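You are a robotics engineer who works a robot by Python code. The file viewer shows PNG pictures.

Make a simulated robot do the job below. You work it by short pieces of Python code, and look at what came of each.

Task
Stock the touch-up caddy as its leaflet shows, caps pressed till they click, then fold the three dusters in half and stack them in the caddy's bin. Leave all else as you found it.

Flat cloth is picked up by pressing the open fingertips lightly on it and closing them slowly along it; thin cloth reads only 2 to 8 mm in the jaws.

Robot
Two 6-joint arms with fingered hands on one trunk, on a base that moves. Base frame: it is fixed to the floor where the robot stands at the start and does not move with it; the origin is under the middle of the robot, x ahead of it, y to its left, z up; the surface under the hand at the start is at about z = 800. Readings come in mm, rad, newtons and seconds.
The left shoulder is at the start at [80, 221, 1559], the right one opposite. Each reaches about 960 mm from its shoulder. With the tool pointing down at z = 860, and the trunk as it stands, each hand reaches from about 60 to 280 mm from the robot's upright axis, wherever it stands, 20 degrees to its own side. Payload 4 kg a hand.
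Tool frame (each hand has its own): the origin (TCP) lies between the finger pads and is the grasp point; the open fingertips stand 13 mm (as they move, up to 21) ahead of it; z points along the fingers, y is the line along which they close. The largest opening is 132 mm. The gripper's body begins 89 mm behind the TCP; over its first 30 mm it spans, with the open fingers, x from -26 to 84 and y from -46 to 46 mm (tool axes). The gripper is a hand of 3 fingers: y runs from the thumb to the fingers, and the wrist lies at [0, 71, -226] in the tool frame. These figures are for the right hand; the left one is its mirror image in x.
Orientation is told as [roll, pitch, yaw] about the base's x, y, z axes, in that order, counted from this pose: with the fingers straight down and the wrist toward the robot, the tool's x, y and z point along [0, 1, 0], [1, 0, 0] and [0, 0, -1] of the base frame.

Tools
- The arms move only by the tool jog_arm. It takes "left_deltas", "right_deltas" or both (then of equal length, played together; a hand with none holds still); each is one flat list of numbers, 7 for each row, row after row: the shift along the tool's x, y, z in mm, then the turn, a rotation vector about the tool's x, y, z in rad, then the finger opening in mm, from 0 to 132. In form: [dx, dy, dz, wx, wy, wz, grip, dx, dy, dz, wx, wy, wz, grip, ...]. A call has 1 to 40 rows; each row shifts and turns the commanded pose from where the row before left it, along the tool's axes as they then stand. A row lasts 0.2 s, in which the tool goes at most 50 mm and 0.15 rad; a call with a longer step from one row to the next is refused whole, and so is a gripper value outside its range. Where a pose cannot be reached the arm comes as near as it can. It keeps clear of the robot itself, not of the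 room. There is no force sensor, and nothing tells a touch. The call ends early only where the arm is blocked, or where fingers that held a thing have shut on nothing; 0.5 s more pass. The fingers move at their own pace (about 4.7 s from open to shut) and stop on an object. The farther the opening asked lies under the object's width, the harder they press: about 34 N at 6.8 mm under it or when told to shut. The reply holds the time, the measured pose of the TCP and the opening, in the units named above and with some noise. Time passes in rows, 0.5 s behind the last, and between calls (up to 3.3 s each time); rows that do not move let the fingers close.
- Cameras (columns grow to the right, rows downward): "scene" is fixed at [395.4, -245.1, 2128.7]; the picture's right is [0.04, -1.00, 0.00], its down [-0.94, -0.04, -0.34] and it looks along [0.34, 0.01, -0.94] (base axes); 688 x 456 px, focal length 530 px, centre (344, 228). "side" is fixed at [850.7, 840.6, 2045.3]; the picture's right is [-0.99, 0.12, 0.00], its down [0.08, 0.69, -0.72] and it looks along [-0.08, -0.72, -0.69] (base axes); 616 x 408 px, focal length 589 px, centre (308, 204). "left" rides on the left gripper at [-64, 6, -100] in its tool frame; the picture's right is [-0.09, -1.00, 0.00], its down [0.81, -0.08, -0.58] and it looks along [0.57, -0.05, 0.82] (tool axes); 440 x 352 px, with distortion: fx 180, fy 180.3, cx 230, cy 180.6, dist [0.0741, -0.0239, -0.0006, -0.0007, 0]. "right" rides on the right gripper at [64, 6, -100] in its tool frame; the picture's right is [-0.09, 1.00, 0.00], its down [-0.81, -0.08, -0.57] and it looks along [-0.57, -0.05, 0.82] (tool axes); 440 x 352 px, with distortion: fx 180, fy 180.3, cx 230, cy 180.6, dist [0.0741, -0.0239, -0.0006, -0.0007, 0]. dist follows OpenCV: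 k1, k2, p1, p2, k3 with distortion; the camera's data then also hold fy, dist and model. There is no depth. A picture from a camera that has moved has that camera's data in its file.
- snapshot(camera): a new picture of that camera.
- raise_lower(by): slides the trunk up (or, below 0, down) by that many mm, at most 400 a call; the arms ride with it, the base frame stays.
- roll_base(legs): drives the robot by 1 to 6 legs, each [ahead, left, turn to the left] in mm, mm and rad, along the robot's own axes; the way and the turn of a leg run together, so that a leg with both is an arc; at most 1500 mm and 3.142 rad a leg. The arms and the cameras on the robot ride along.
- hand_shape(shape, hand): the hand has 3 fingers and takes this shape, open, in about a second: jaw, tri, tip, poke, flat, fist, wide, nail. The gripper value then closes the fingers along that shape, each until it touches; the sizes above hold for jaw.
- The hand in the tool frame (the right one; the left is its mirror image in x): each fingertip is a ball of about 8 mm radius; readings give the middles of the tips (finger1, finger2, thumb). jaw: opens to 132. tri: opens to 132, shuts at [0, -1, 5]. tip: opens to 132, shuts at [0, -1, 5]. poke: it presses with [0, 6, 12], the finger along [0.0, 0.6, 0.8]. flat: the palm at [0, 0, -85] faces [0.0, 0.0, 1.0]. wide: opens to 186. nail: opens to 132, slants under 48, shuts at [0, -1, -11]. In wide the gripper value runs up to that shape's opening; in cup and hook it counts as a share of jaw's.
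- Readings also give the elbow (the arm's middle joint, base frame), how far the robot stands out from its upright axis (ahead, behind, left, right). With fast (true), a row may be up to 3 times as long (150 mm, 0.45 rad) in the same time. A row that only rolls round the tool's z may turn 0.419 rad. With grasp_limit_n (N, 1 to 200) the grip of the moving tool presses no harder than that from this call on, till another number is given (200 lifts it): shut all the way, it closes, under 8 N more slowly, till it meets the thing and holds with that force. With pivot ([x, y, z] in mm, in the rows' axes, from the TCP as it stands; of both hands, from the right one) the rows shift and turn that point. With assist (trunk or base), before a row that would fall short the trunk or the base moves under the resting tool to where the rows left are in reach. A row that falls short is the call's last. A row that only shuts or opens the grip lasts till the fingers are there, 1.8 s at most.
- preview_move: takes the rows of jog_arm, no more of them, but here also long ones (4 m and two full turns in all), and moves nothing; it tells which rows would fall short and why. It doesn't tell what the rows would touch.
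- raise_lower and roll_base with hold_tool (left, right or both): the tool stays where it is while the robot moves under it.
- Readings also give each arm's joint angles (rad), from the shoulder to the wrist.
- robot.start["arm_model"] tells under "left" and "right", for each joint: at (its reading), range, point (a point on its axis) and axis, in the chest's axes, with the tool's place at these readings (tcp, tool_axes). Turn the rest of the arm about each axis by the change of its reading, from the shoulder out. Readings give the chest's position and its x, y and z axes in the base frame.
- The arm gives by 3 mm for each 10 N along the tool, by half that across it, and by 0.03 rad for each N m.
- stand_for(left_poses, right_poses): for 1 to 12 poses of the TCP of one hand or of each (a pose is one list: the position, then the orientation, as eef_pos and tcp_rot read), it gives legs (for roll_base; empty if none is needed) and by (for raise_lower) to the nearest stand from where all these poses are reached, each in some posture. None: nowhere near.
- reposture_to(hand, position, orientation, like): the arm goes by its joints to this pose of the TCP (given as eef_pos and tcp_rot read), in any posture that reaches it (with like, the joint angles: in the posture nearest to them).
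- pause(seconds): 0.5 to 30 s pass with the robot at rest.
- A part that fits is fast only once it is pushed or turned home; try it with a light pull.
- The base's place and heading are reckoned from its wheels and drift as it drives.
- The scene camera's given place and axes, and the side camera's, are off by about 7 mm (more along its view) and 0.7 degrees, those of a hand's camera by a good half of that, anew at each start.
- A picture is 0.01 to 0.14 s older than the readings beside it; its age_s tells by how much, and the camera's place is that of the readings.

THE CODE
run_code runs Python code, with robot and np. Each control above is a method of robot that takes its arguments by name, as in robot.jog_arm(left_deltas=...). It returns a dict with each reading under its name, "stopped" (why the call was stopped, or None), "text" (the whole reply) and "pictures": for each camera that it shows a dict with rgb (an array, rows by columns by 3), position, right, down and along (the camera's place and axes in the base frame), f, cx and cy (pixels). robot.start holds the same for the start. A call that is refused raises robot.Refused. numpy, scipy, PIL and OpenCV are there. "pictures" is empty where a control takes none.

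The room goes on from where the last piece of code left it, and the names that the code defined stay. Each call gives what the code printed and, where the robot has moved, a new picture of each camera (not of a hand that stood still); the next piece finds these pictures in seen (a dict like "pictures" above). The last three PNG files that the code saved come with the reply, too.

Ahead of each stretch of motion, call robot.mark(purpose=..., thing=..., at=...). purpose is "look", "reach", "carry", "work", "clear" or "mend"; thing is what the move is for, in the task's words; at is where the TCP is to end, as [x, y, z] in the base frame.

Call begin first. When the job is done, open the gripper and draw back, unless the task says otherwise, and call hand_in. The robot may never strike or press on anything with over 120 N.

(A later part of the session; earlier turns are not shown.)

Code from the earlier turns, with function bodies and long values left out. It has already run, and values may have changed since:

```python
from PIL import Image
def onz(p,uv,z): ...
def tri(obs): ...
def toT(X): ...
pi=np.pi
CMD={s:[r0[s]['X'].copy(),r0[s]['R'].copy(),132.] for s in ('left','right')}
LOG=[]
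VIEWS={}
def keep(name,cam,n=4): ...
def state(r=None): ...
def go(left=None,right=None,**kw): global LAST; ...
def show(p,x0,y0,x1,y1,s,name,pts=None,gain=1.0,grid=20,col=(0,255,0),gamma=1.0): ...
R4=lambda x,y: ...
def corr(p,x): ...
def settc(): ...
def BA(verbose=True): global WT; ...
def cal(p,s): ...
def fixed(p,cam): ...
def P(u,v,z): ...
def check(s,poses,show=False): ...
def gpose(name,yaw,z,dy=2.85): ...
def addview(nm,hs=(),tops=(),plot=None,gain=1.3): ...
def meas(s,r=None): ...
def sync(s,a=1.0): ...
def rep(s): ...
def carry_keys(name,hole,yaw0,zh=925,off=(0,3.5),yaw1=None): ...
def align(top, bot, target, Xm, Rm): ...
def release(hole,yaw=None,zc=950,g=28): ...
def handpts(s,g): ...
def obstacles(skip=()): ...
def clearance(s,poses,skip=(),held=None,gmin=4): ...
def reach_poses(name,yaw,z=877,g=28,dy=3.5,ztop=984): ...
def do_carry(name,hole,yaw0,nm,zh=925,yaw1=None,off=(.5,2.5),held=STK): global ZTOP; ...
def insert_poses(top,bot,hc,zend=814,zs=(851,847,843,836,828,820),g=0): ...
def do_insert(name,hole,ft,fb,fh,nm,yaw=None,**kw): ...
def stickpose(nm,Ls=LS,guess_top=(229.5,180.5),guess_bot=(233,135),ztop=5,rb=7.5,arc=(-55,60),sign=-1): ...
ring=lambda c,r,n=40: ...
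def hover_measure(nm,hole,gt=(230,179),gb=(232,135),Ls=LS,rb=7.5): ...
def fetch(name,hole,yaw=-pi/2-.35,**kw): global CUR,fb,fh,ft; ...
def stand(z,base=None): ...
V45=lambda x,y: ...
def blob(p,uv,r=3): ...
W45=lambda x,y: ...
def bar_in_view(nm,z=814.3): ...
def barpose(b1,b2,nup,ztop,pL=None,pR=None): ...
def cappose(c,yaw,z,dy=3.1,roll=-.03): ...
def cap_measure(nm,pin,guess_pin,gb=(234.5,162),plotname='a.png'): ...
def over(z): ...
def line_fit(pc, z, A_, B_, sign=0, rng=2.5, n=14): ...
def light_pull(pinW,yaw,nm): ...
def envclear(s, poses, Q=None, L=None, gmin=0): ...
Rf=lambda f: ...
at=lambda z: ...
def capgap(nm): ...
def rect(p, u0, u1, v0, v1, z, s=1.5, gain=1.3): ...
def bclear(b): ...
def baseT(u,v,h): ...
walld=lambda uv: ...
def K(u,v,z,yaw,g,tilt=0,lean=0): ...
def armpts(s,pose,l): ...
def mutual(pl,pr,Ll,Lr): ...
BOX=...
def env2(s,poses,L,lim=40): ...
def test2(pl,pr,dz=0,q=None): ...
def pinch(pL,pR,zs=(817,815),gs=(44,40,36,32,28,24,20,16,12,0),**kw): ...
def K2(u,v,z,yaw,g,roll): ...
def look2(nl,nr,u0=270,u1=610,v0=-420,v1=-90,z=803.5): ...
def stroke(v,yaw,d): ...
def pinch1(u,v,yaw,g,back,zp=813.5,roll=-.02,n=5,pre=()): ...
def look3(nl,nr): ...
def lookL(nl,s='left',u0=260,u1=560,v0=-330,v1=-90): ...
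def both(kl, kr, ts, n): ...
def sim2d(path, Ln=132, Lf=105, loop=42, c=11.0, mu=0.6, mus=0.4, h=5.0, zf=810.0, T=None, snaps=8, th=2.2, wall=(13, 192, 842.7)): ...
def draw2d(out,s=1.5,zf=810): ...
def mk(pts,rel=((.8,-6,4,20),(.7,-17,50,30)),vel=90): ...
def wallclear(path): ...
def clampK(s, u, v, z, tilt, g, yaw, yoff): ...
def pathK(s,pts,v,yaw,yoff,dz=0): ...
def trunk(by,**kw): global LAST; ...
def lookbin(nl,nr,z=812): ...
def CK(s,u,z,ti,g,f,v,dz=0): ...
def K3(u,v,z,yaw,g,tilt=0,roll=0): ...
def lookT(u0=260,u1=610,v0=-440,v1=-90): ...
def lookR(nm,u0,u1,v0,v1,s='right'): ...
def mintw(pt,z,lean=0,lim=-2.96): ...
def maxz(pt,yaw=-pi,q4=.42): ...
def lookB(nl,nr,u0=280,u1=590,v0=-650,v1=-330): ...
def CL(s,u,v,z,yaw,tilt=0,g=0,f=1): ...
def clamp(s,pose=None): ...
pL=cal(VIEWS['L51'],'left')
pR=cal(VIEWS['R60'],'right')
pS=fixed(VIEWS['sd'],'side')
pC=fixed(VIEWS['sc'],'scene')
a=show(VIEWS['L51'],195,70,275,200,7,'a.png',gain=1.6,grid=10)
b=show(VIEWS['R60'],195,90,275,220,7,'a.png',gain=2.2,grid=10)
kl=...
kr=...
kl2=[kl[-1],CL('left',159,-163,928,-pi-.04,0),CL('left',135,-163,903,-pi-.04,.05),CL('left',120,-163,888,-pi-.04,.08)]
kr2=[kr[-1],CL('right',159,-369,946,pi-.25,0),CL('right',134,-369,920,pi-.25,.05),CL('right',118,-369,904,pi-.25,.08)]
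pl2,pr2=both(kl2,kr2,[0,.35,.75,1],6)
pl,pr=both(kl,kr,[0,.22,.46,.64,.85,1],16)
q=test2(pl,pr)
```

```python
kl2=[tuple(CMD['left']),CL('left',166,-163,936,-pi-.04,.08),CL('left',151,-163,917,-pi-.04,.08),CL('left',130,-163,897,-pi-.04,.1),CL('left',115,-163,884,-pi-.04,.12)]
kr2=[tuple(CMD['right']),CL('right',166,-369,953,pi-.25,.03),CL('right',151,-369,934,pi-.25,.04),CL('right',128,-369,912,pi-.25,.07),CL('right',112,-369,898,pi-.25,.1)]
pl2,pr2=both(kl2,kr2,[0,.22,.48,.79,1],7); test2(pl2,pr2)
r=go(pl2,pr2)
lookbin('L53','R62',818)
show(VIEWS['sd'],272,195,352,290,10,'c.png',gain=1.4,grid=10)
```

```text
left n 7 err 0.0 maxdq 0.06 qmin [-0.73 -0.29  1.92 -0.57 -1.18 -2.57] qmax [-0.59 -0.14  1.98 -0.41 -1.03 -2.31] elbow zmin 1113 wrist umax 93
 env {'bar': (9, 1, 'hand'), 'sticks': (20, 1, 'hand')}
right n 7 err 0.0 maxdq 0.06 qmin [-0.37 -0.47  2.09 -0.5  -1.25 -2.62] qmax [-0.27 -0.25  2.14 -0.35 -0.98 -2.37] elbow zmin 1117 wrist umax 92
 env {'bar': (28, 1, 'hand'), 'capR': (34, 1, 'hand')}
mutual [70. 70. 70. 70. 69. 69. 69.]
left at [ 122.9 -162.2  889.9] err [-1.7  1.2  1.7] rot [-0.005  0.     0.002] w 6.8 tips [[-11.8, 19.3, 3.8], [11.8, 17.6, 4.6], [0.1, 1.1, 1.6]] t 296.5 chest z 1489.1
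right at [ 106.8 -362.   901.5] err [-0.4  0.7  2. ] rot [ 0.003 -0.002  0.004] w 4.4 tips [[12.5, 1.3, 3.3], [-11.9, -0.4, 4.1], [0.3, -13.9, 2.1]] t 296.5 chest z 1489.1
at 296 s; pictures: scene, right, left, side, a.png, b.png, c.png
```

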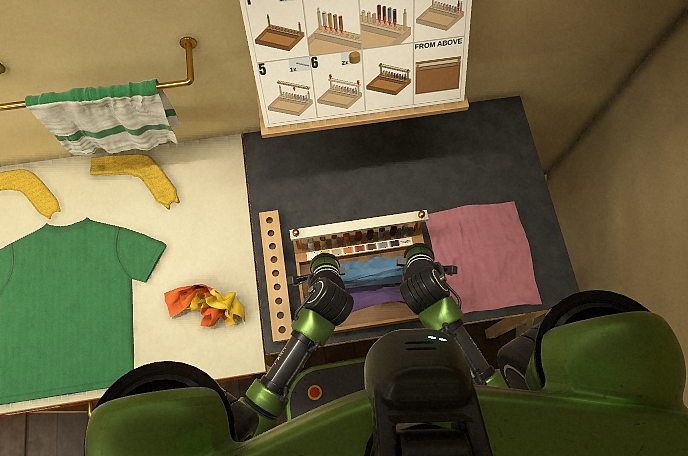

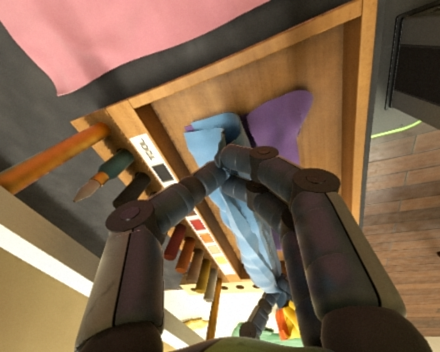

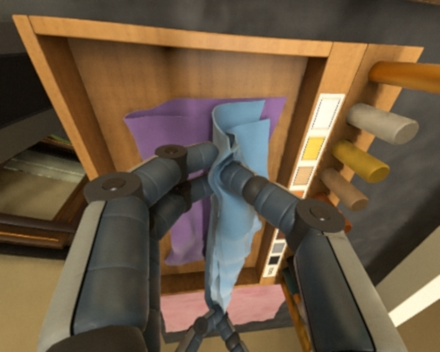

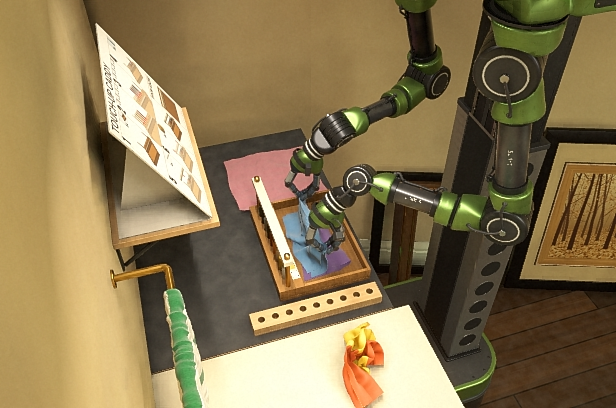

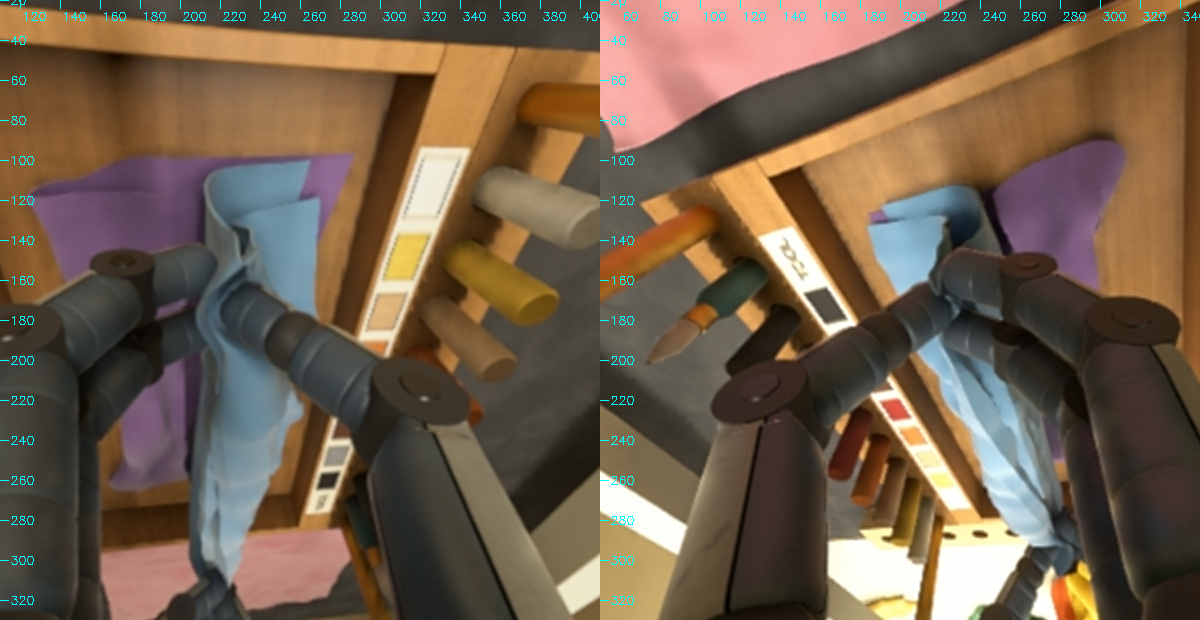

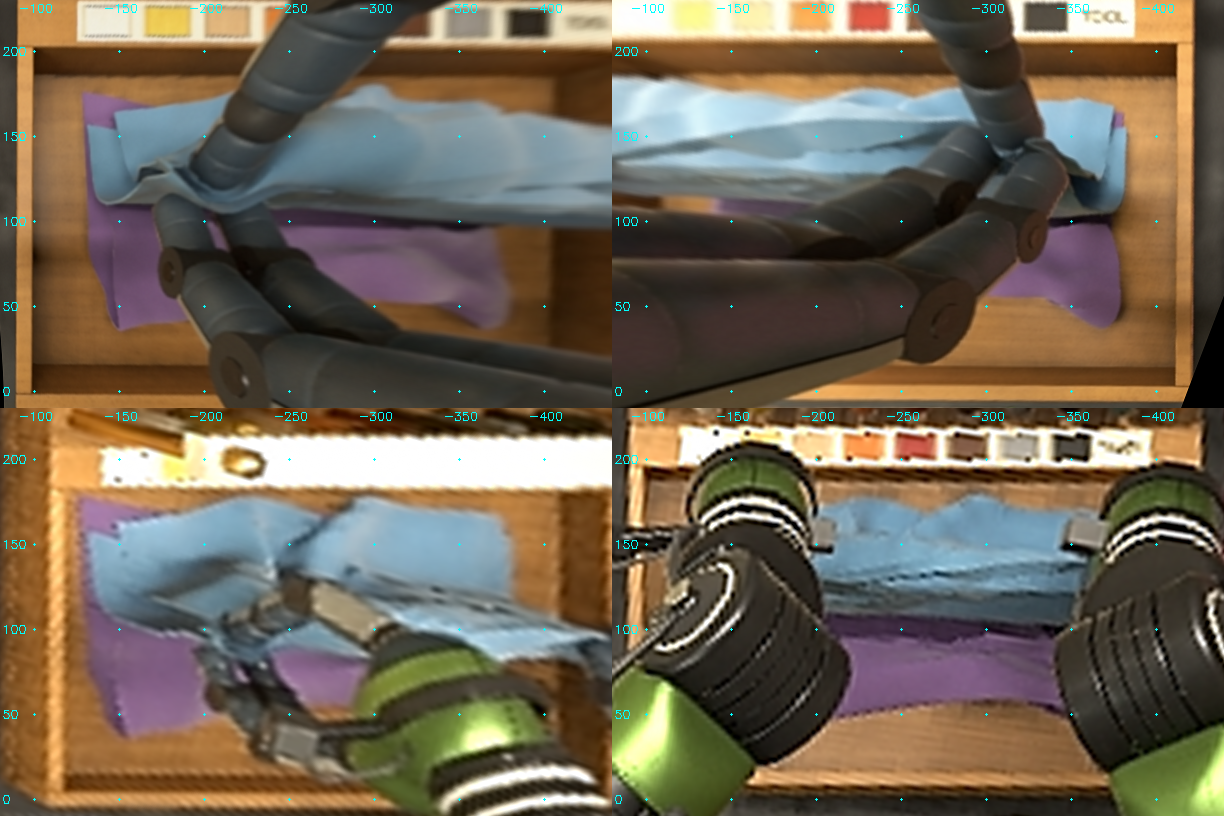

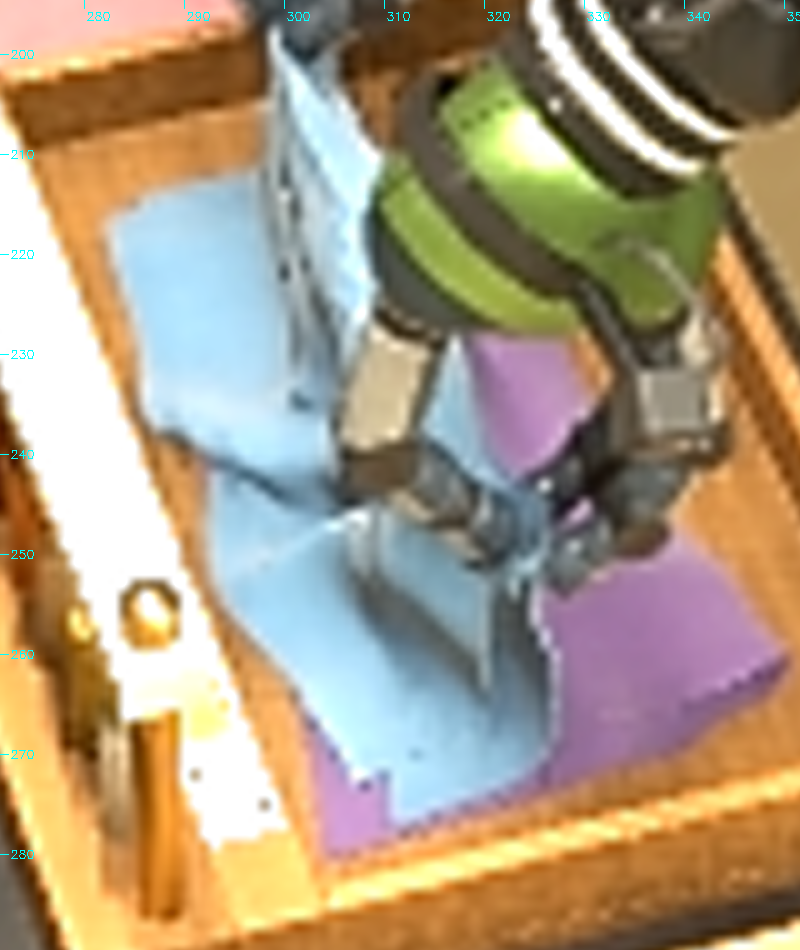

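```python
import inspect
lookbin('l0','r0',822)
pi=np.pi
kl=[tuple(CMD['left']),CL('left',90,-163,859,-pi-.03,.16),CL('left',68,-163,841,-pi-.02,.2)]
kr=[tuple(CMD['right']),CL('right',84,-369,867,pi-.17,.15),CL('right',60,-369,842,pi-.1,.2)]
pl,pr=both(kl,kr,[0,.55,1],7)
print(test2(pl,pr))
```

```text
left n 7 err 0.1 maxdq 0.07 qmin [-0.91 -0.38  1.85 -0.82 -1.02 -2.29] qmax [-0.74 -0.3   1.92 -0.59 -0.98 -1.95] elbow zmin 1119 wrist umax 22
 env {'front': (26, 6, 'hand')}
right n 7 err 0.0 maxdq 0.06 qmin [-0.5  -0.63  1.97 -0.75 -0.96 -2.35] qmax [-0.38 -0.48  2.08 -0.51 -0.68 -2.1 ] elbow zmin 1140 wrist umax 10
 env {'front': (8, 6, 'hand'), 'sideR': (32, 6, 'hand')}
mutual [70. 72. 73. 75. 77. 79. 80.]
{'left': array([-0.914, -0.383,  0.   ,  1.845, -0.819, -0.985, -1.95 ]), 'right': array([-0.5  , -0.63 ,  0.   ,  1.973, -0.75 , -0.684, -2.098])}
at 296 s; pictures: a.png, b.png
```

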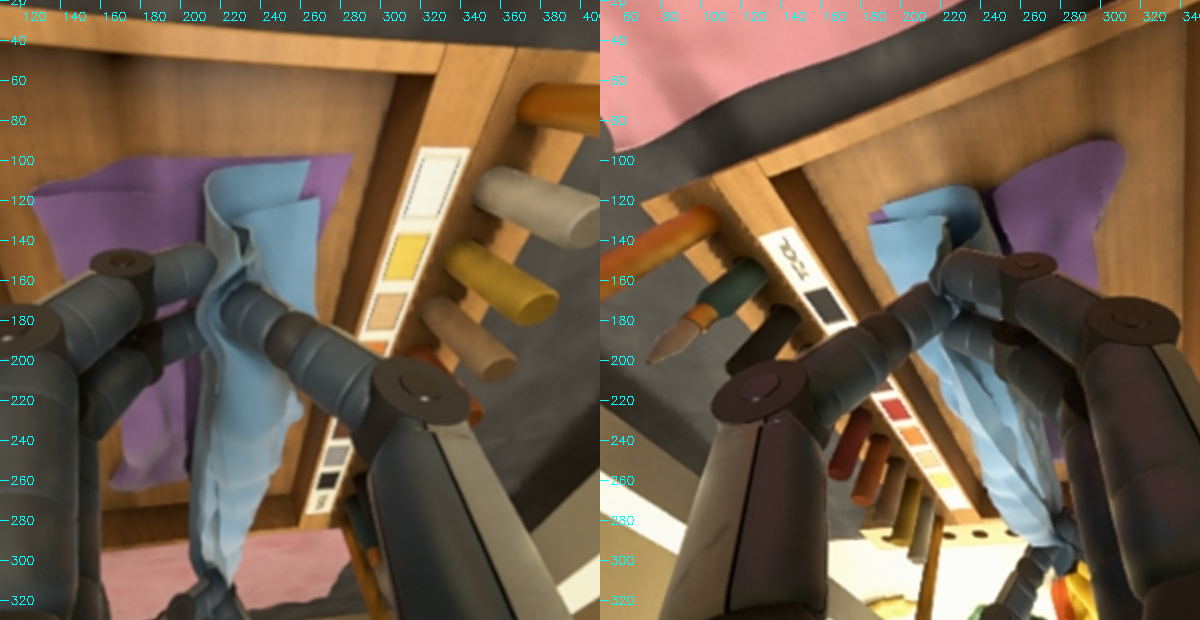

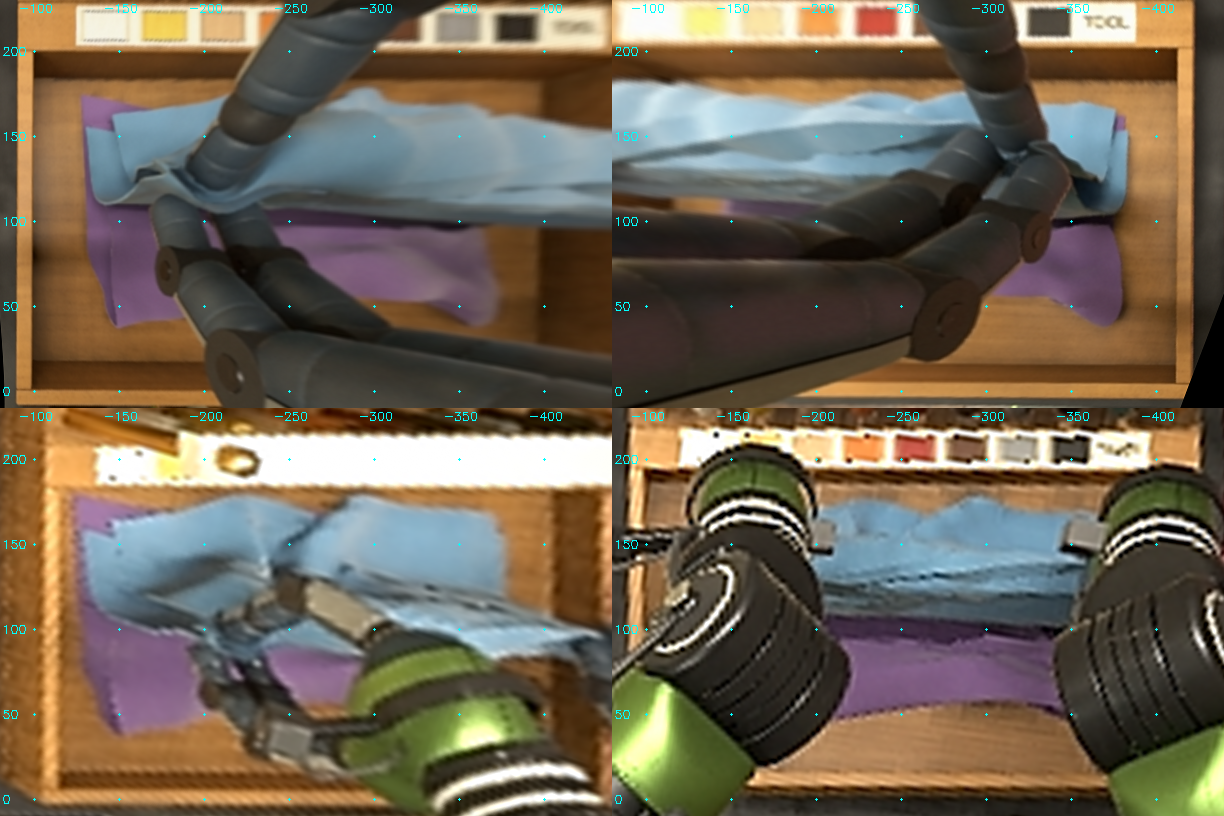

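```python
kl=[tuple(CMD['left']),CL('left',88,-162,860,-pi-.03,.15),CL('left',64,-162,841,-pi-.02,.18)]
kr=[tuple(CMD['right']),CL('right',84,-369,867,pi-.17,.13),CL('right',60,-369,842,pi-.1,.15)]
pl,pr=both(kl,kr,[0,.55,1],7)
q=test2(pl,pr)
# release
kl2=[pl[-1],CL('left',60,-162,846,-pi-.02,.18,g=14,f=.5),CL('left',56,-162,858,-pi-.02,.18,g=26,f=0),CL('left',52,-162,890,-pi-.02,.18,g=30,f=0)]
kr2=[pr[-1],CL('right',60,-369,848,pi-.1,.15,g=14,f=.5),CL('right',57,-369,860,pi-.1,.15,g=26,f=0),CL('right',52,-369,892,pi-.1,.15,g=30,f=0)]
pl2,pr2=both(kl2,kr2,[0,.35,.65,1],9)
print(test2(pl2,pr2,q=q))
print(BOX)
for l in LOG[-40:]:
    pass
print(state()['left']['tips'],state()['right']['tips'],state()['left']['w'],state()['right']['w'])
```

```text
left n 7 err 0.1 maxdq 0.07 qmin [-0.91 -0.39  1.85 -0.79 -1.02 -2.29] qmax [-0.74 -0.3   1.92 -0.59 -0.99 -1.97] elbow zmin 1119 wrist umax 22
 env {'front': (24, 6, 'hand')}
right n 7 err 0.0 maxdq 0.05 qmin [-0.46 -0.61  1.98 -0.64 -0.96 -2.36] qmax [-0.38 -0.48  2.08 -0.51 -0.71 -2.22] elbow zmin 1139 wrist umax 11
 env {'front': (9, 6, 'hand'), 'sideR': (32, 6, 'hand')}
mutual [70. 72. 74. 76. 78. 79. 80.]
left n 9 err 0.0 maxdq 0.04 qmin [-0.99 -0.44  1.86 -0.8  -1.13 -2.  ] qmax [-0.92 -0.39  2.03 -0.77 -1.   -1.94] elbow zmin 1128 wrist umax -38
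 env {'front': (14, 4, 'hand')}
right n 9 err 0.1 maxdq 0.04 qmin [-0.46 -0.66  1.98 -0.64 -0.8  -2.35] qmax [-0.42 -0.61  2.15 -0.55 -0.71 -2.23] elbow zmin 1160 wrist umax -46
 env {'front': (9, 0, 'hand'), 'sideR': (29, 4, 'hand')}
mutual [80. 81. 82. 83. 85. 86. 86. 86. 86.]
{'left': array([-0.989, -0.44 ,  0.   ,  2.028, -0.773, -1.134, -2.004]), 'right': array([-0.436, -0.658,  0.   ,  2.155, -0.548, -0.803, -2.353])}
{'shelf': ((380, -512, 1140), (600, -70, 1162)), 'leaflet': ((393, -505, 1160), (600, -80, 1200)), 'wall': ((597, -2000, 0), (900, 2000, 3000)), 'bar': ((215, -423, 935), (241, -91, 950)), 'capL': ((220, -116, 935), (238, -98, 962)), 'capR': ((218, -416, 935), (236, -398, 962)), 'block': ((192, -423, 800), (256, -91, 843)), 'sticks': ((220, -415, 800), (236, -98, 936)), 'front': ((5, -423, 800), (13, -91, 843)), 'sideL': ((5, -99, 800), (256, -91, 843)), 'sideR': ((5, -423, 800), (256, -415, 843)), 'rack': ((5, -62, 800), (345, -10, 826)), 'ltable': ((-30, 5, 700), (597, 900, 835))}
[[-11.8  19.3   3.8]
 [ 11.8  17.6   4.6]
 [  0.1   1.1   1.6]] [[ 12.5   1.3   3.3]
 [-11.9  -0.4   4.1]
 [  0.3 -13.9   2.1]] 6.8 4.4
at 296 s; pictures: none, as the robot has not moved
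```

```python
robot.mark(purpose='carry',thing='blue duster',at=[float(x) for x in pl[-1][0]])
r=go(pl,pr)
lookbin('l1','r1',822)
```

```text
left at [  72.3 -161.1  847.6] err [-1.   1.1  1.9] rot [-0.006  0.    -0.003] w 6.8 tips [[-11.8, 19.3, 3.8], [11.8, 17.6, 4.6], [0.1, 1.1, 1.6]] t 298.3 chest z 1489.1
right at [  54.  -362.6  846.2] err [-0.3  0.9  3. ] rot [ 0.007 -0.006  0.002] w 4.4 tips [[12.5, 1.3, 3.3], [-13.3, -1.6, 3.9], [0.3, -13.9, 2.1]] t 298.3 chest z 1489.1
at 298 s; pictures: scene, right, left, side, a.png, b.png
```

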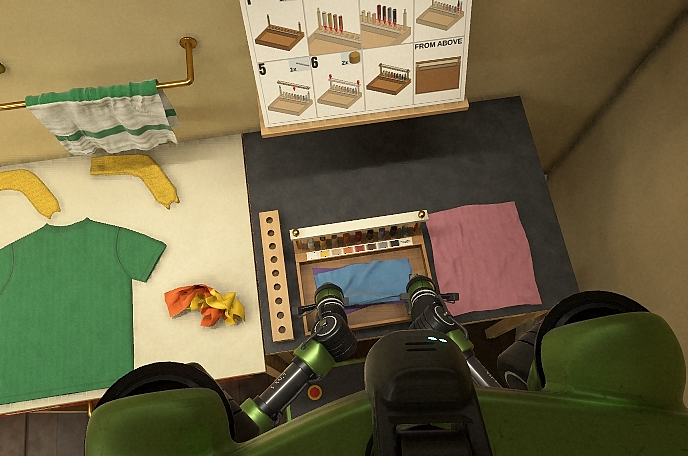

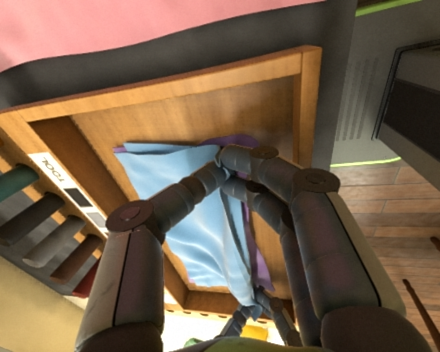

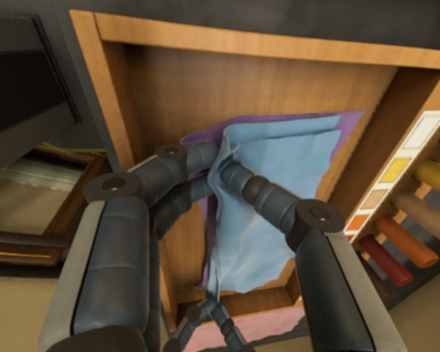

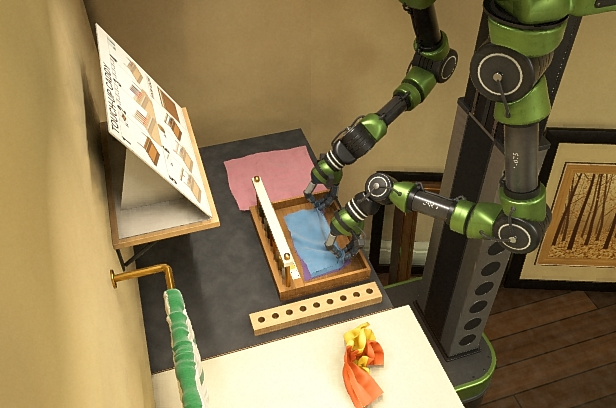

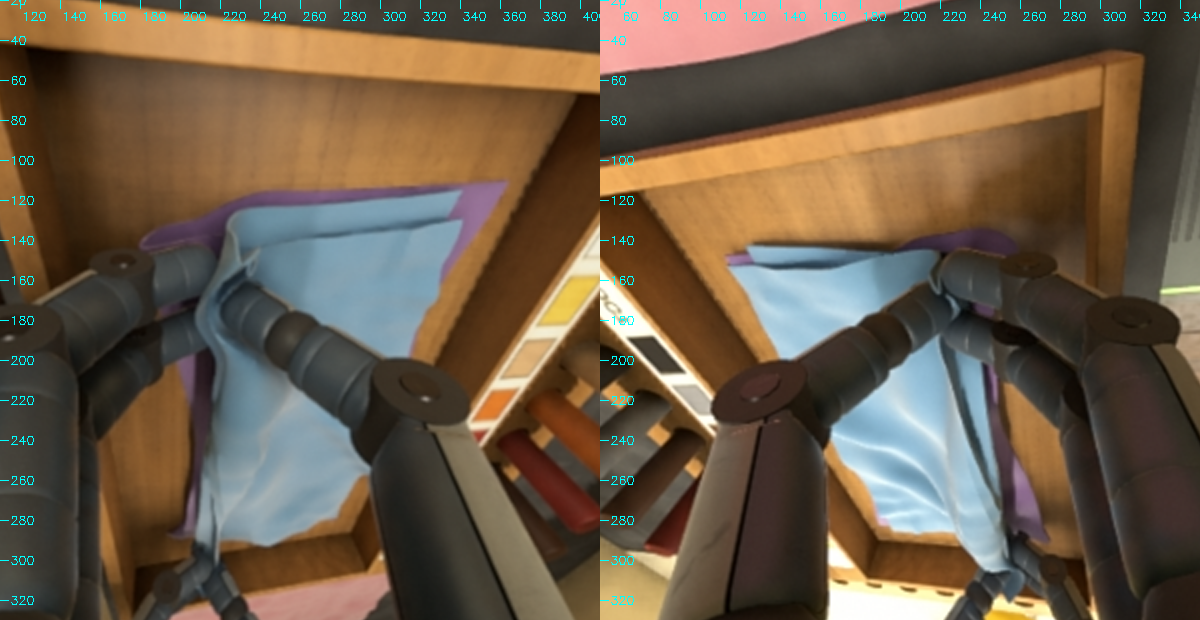

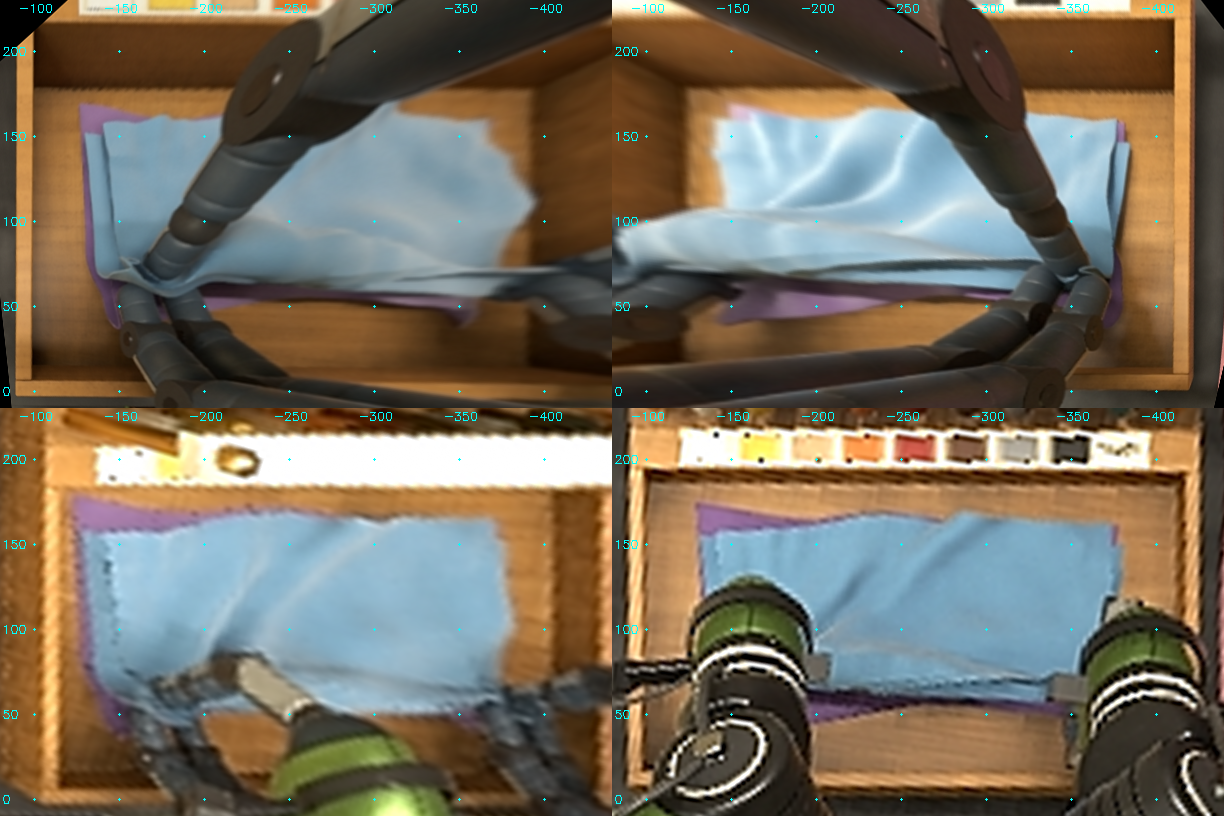

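```python
kl2=[tuple(CMD['left']),CL('left',62,-162,846,-pi-.02,.18,g=14,f=.7),CL('left',58,-162,852,-pi-.02,.18,g=24,f=0),CL('left',40,-162,864,-pi-.02,.18,g=26,f=0),CL('left',36,-162,892,-pi-.02,.18,g=26,f=0)]
kr2=[tuple(CMD['right']),CL('right',60,-369,849,pi-.1,.15,g=14,f=.7),CL('right',57,-369,856,pi-.1,.15,g=24,f=.2),CL('right',42,-367,867,pi-.1,.15,g=26,f=0),CL('right',36,-367,893,pi-.1,.15,g=26,f=0)]
pl2,pr2=both(kl2,kr2,[0,.3,.52,.76,1],11)
print(test2(pl2,pr2))
for a,b in zip(pl2,pr2): print(toT(a[0]).round(0),round(a[2]),toT(b[0]).round(0),round(b[2]))
```

```text
left n 11 err 0.1 maxdq 0.04 qmin [-1.05 -0.46  1.85 -0.81 -1.18 -1.97] qmax [-0.91 -0.39  2.05 -0.79 -0.99 -1.91] elbow zmin 1128 wrist umax -37
 env {'front': (7, 6, 'hand')}
right n 11 err 0.1 maxdq 0.03 qmin [-0.5  -0.7   1.98 -0.64 -0.82 -2.29] qmax [-0.43 -0.61  2.17 -0.59 -0.72 -2.23] elbow zmin 1160 wrist umax -47
 env {'front': (9, 0, 'hand'), 'sideR': (30, 5, 'hand')}
mutual [80. 80. 81. 82. 83. 85. 84. 84. 84. 84. 84.]
{'left': array([-1.051, -0.463,  0.   ,  2.048, -0.794, -1.176, -1.953]), 'right': array([-0.503, -0.695,  0.   ,  2.172, -0.605, -0.823, -2.262])}
[  73. -162.  846.] 2 [  55. -364.  844.] 2
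[  72. -162.  847.] 6 [  55. -364.  846.] 6
[  70. -162.  849.] 10 [  56. -364.  848.] 10
[  68. -162.  851.] 15 [  56. -365.  851.] 15
[  62. -162.  853.] 20 [  56. -367.  855.] 20
[  55. -162.  856.] 24 [  55. -368.  859.] 24
[  44. -162.  862.] 25 [  47. -367.  864.] 25
[  39. -162.  869.] 26 [  41. -367.  871.] 26
[  37. -162.  879.] 26 [  38. -367.  880.] 26
[  36. -162.  888.] 26 [  36. -367.  889.] 26
[  35. -162.  895.] 26 [  36. -367.  895.] 26
at 298 s; pictures: none, as the robot has not moved
```

```python
gs=[14,14,18,22,26,26,26,26,26,26,26]
pl2=[(a[0],a[1],g) for a,g in zip(pl2,gs)]; pr2=[(a[0],a[1],g) for a,g in zip(pr2,gs)]
test2(pl2,pr2)
robot.mark(purpose='clear',thing='blue duster',at=[float(x) for x in pl2[-1][0]])
r=go(pl2,pr2)
lookbin('l2','r2',822)
```

```text
left n 11 err 0.1 maxdq 0.04 qmin [-1.05 -0.46  1.85 -0.81 -1.18 -1.97] qmax [-0.91 -0.39  2.05 -0.79 -0.99 -1.91] elbow zmin 1128 wrist umax -37
 env {'front': (7, 6, 'hand')}
right n 11 err 0.1 maxdq 0.03 qmin [-0.5  -0.7   1.98 -0.64 -0.82 -2.29] qmax [-0.43 -0.61  2.17 -0.59 -0.72 -2.23] elbow zmin 1160 wrist umax -47
 env {'front': (6, 0, 'hand'), 'sideR': (30, 5, 'hand')}
mutual [80. 80. 81. 82. 83. 85. 84. 84. 84. 84. 84.]
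left at [  34.6 -161.4  895. ] err [-0.9  0.6  0. ] rot [-0.004  0.002 -0.004] w 25.9 tips [[-12.5, 20.9, 5.1], [11.8, 21.3, 5.0], [-0.3, -21.6, 4.6]] t 301.7 chest z 1489.1
right at [  35.  -367.3  894.9] err [-0.7 -0.3 -0.1] rot [ 0.004 -0.003  0.002] w 24.8 tips [[12.4, 20.2, 4.8], [-12.4, 20.6, 4.1], [0.5, -22.1, 4.1]] t 301.7 chest z 1489.1
at 302 s; pictures: scene, right, left, side, a.png, b.png
```

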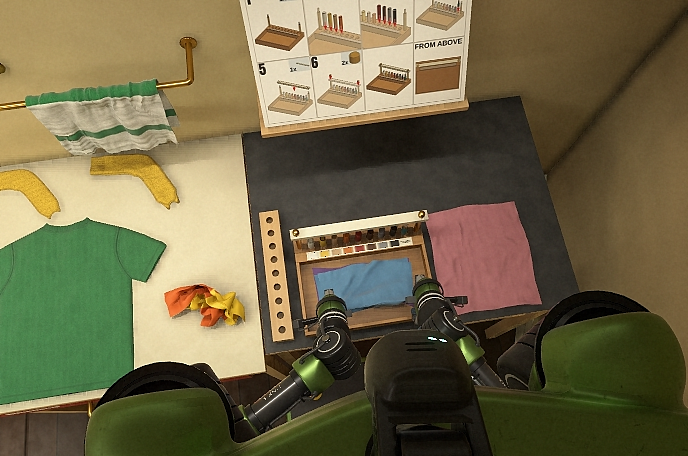

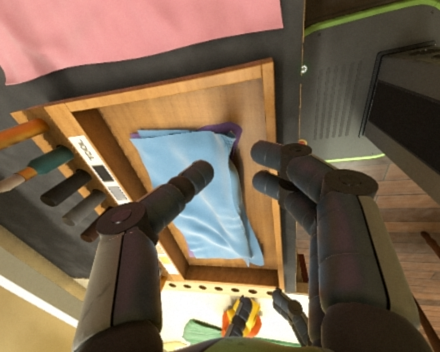

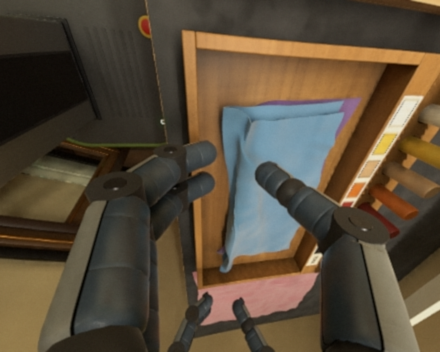

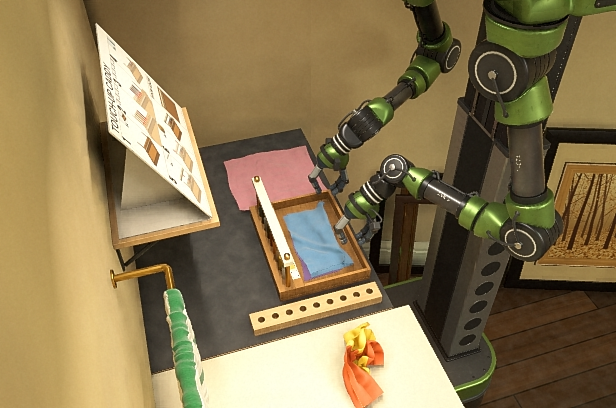

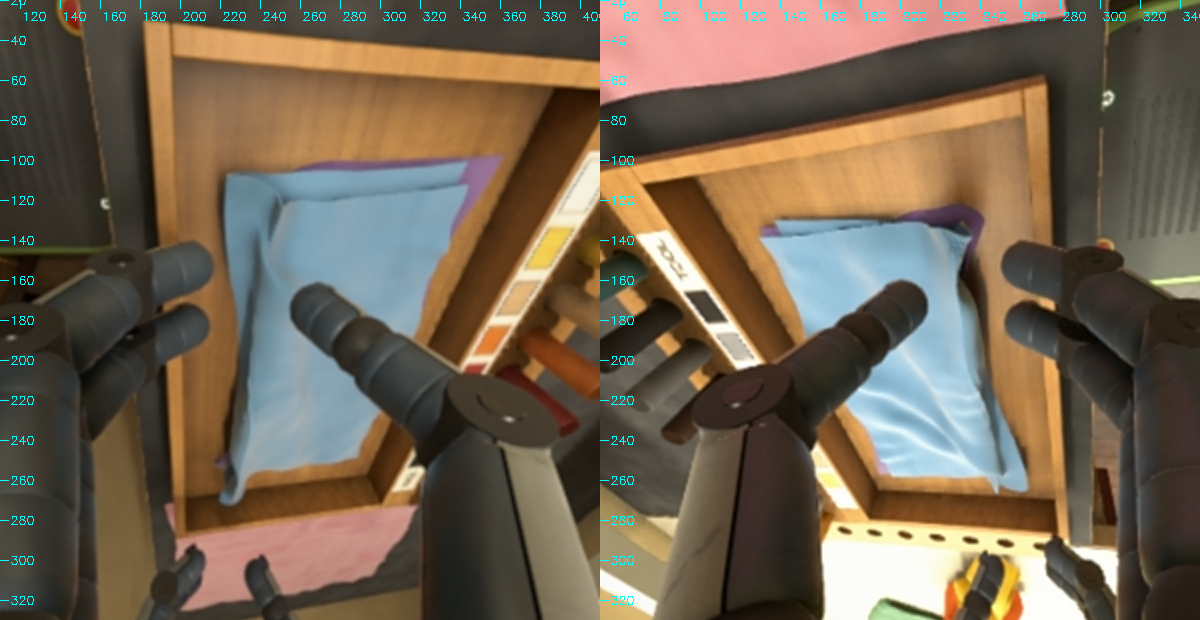

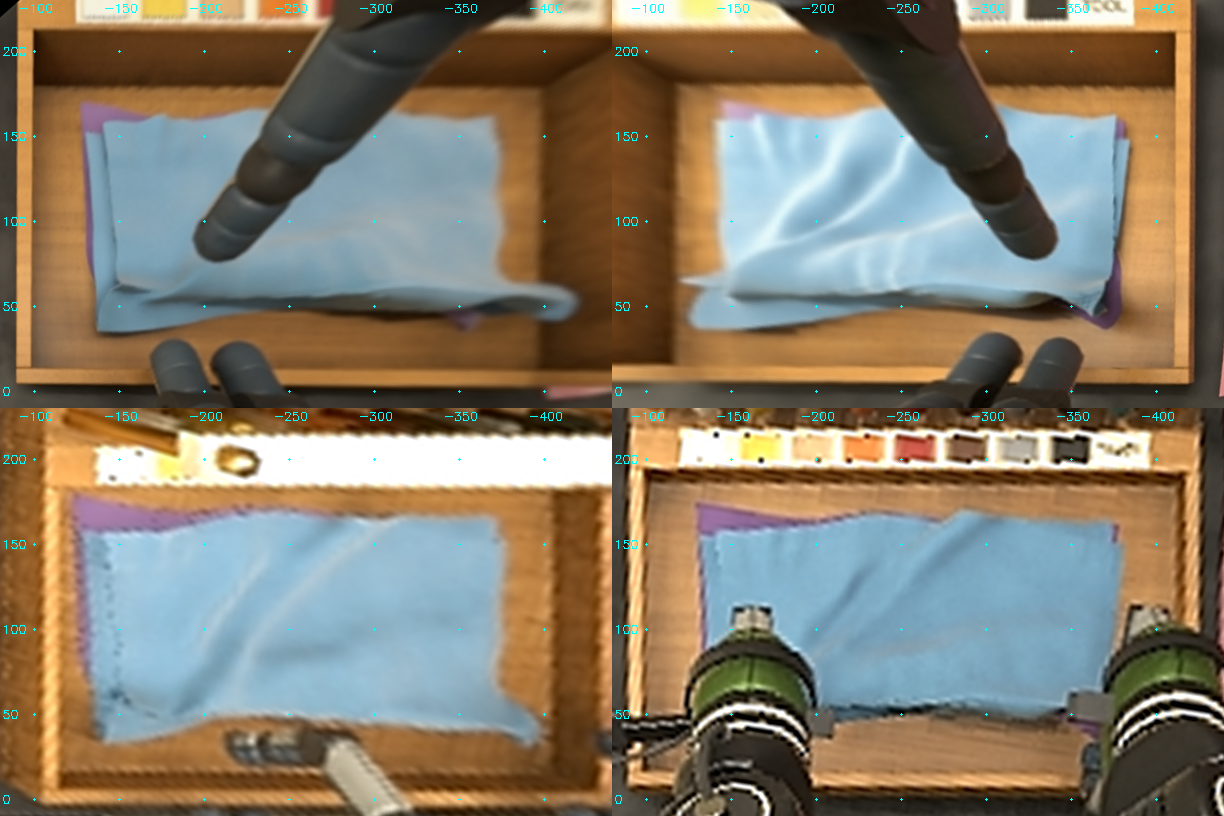

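```python
keep('l2','left',8); keep('r2','right',8)
a=show(VIEWS['l2'],200,90,290,290,5,'a.png',gain=1.1); b=show(VIEWS['r2'],190,110,290,280,5.88,'a.png',gain=0.95)
H=max(a.shape[0],b.shape[0]); pad=lambda x:np.pad(x,((0,H-x.shape[0]),(0,0),(0,0)))
Image.fromarray(np.hstack([pad(a),pad(b)])).save('a.png')
show(VIEWS['sd'],270,190,380,290,9,'b.png',gain=1.0)
```

```text
at 302 s; pictures: a.png, b.png
```

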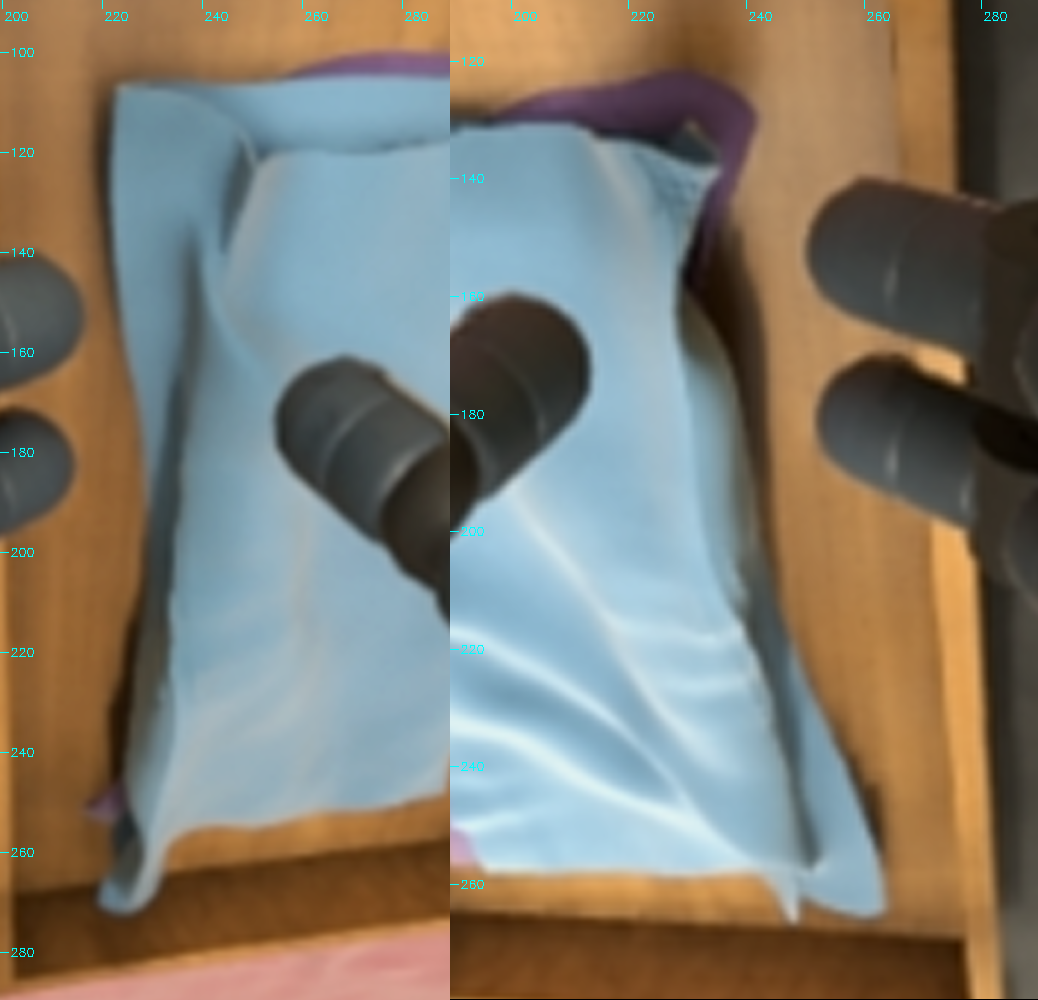

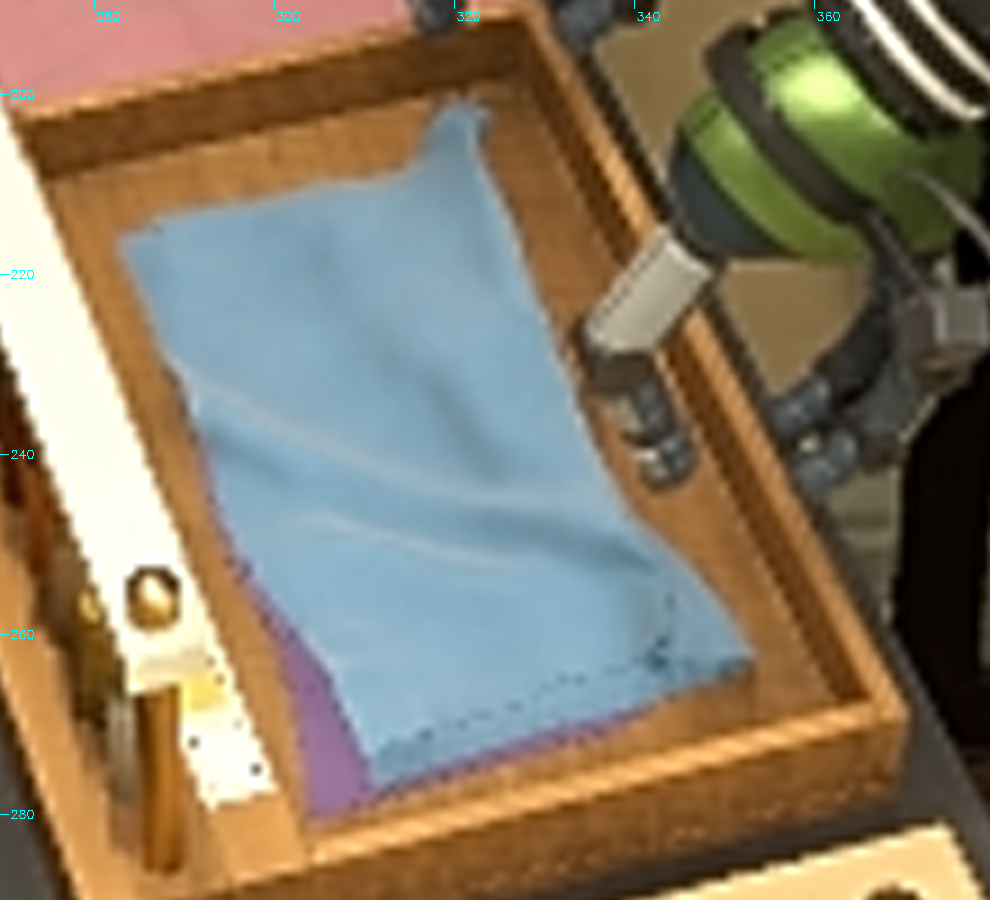

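```python
L=cal(VIEWS['l2'],'left'); Rr=cal(VIEWS['r2'],'right'); S=fixed(VIEWS['sd'],'side')
for name,obs in {'peak':[(L,(222,271)),(Rr,(234.5,138.5)),(S,(322.5,202))],'peak2':[(L,(229,270)),(Rr,(221,135)),(S,(319,202))],'left corner':[(L,(223,107)),(Rr,(263,264.5)),(S,(352.5,263))],'left pleat':[(L,(251,121)),(Rr,(248,266))], 'top far R':[(Rr,(131,133)),(S,(283,216.5))]}.items():
    X,e=tri(obs); print(name,toT(X).round(1),e)
# height of the fold's silhouette along the side view, supposing u as in the hand views
for px in [(323.5,208),(327,217),(331,227),(335,238),(339,246),(345,252)]:
    print(px,[toT(onz(S,px,z))[:2].round(0).tolist() for z in (822,832,842)])
for px in [(228,160),(230,180),(232,197),(238,212),(243,228),(247,245)]:
    print('r',px,[toT(onz(Rr,px,z))[:2].round(0).tolist() for z in (822,832,842)])
for px in [(238,140),(237,160),(236,180),(234,200),(233.5,220),(233,240),(231,255)]:
    print('l',px,[toT(onz(L,px,z))[:2].round(0).tolist() for z in (822,832,842)])
```

```text
peak [  41.7 -370.7  843.7] [0.8, 0.9, 1.1]
peak2 [  52.6 -374.7  842.5] [0.6, 0.3, 0.6]
left corner [  36.6 -136.5  826. ] [1.6, 0.9, 0.8]
left pleat [  59.9 -145.3  834.9] [0.9, 0.9]
top far R [ 163.4 -378.7  813.2] [0.9, 0.9]
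(323.5, 208) [[41.0, -366.0], [44.0, -356.0], [48.0, -347.0]]
(327, 217) [[43.0, -327.0], [47.0, -318.0], [50.0, -308.0]]
(331, 227) [[46.0, -285.0], [49.0, -276.0], [53.0, -267.0]]
(335, 238) [[50.0, -241.0], [53.0, -232.0], [56.0, -224.0]]
(339, 246) [[49.0, -209.0], [53.0, -201.0], [56.0, -192.0]]
(345, 252) [[41.0, -183.0], [45.0, -175.0], [48.0, -167.0]]
r (228, 160) [[57.0, -338.0], [54.0, -343.0], [52.0, -349.0]]
r (230, 180) [[60.0, -311.0], [57.0, -318.0], [54.0, -325.0]]
r (232, 197) [[63.0, -284.0], [60.0, -292.0], [57.0, -301.0]]
r (238, 212) [[60.0, -256.0], [57.0, -266.0], [54.0, -277.0]]
r (243, 228) [[58.0, -223.0], [55.0, -235.0], [52.0, -247.0]]
r (247, 245) [[58.0, -182.0], [55.0, -197.0], [52.0, -211.0]]
l (238, 140) [[52.0, -168.0], [50.0, -164.0], [47.0, -160.0]]
l (237, 160) [[53.0, -191.0], [51.0, -185.0], [48.0, -180.0]]
l (236, 180) [[55.0, -218.0], [52.0, -210.0], [49.0, -203.0]]
l (234, 200) [[55.0, -249.0], [52.0, -240.0], [49.0, -231.0]]
l (233.5, 220) [[57.0, -286.0], [54.0, -274.0], [51.0, -263.0]]
l (233, 240) [[60.0, -330.0], [57.0, -316.0], [54.0, -302.0]]
l (231, 255) [[60.0, -369.0], [57.0, -353.0], [54.0, -336.0]]
at 302 s; pictures: none, as the robot has not moved
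```

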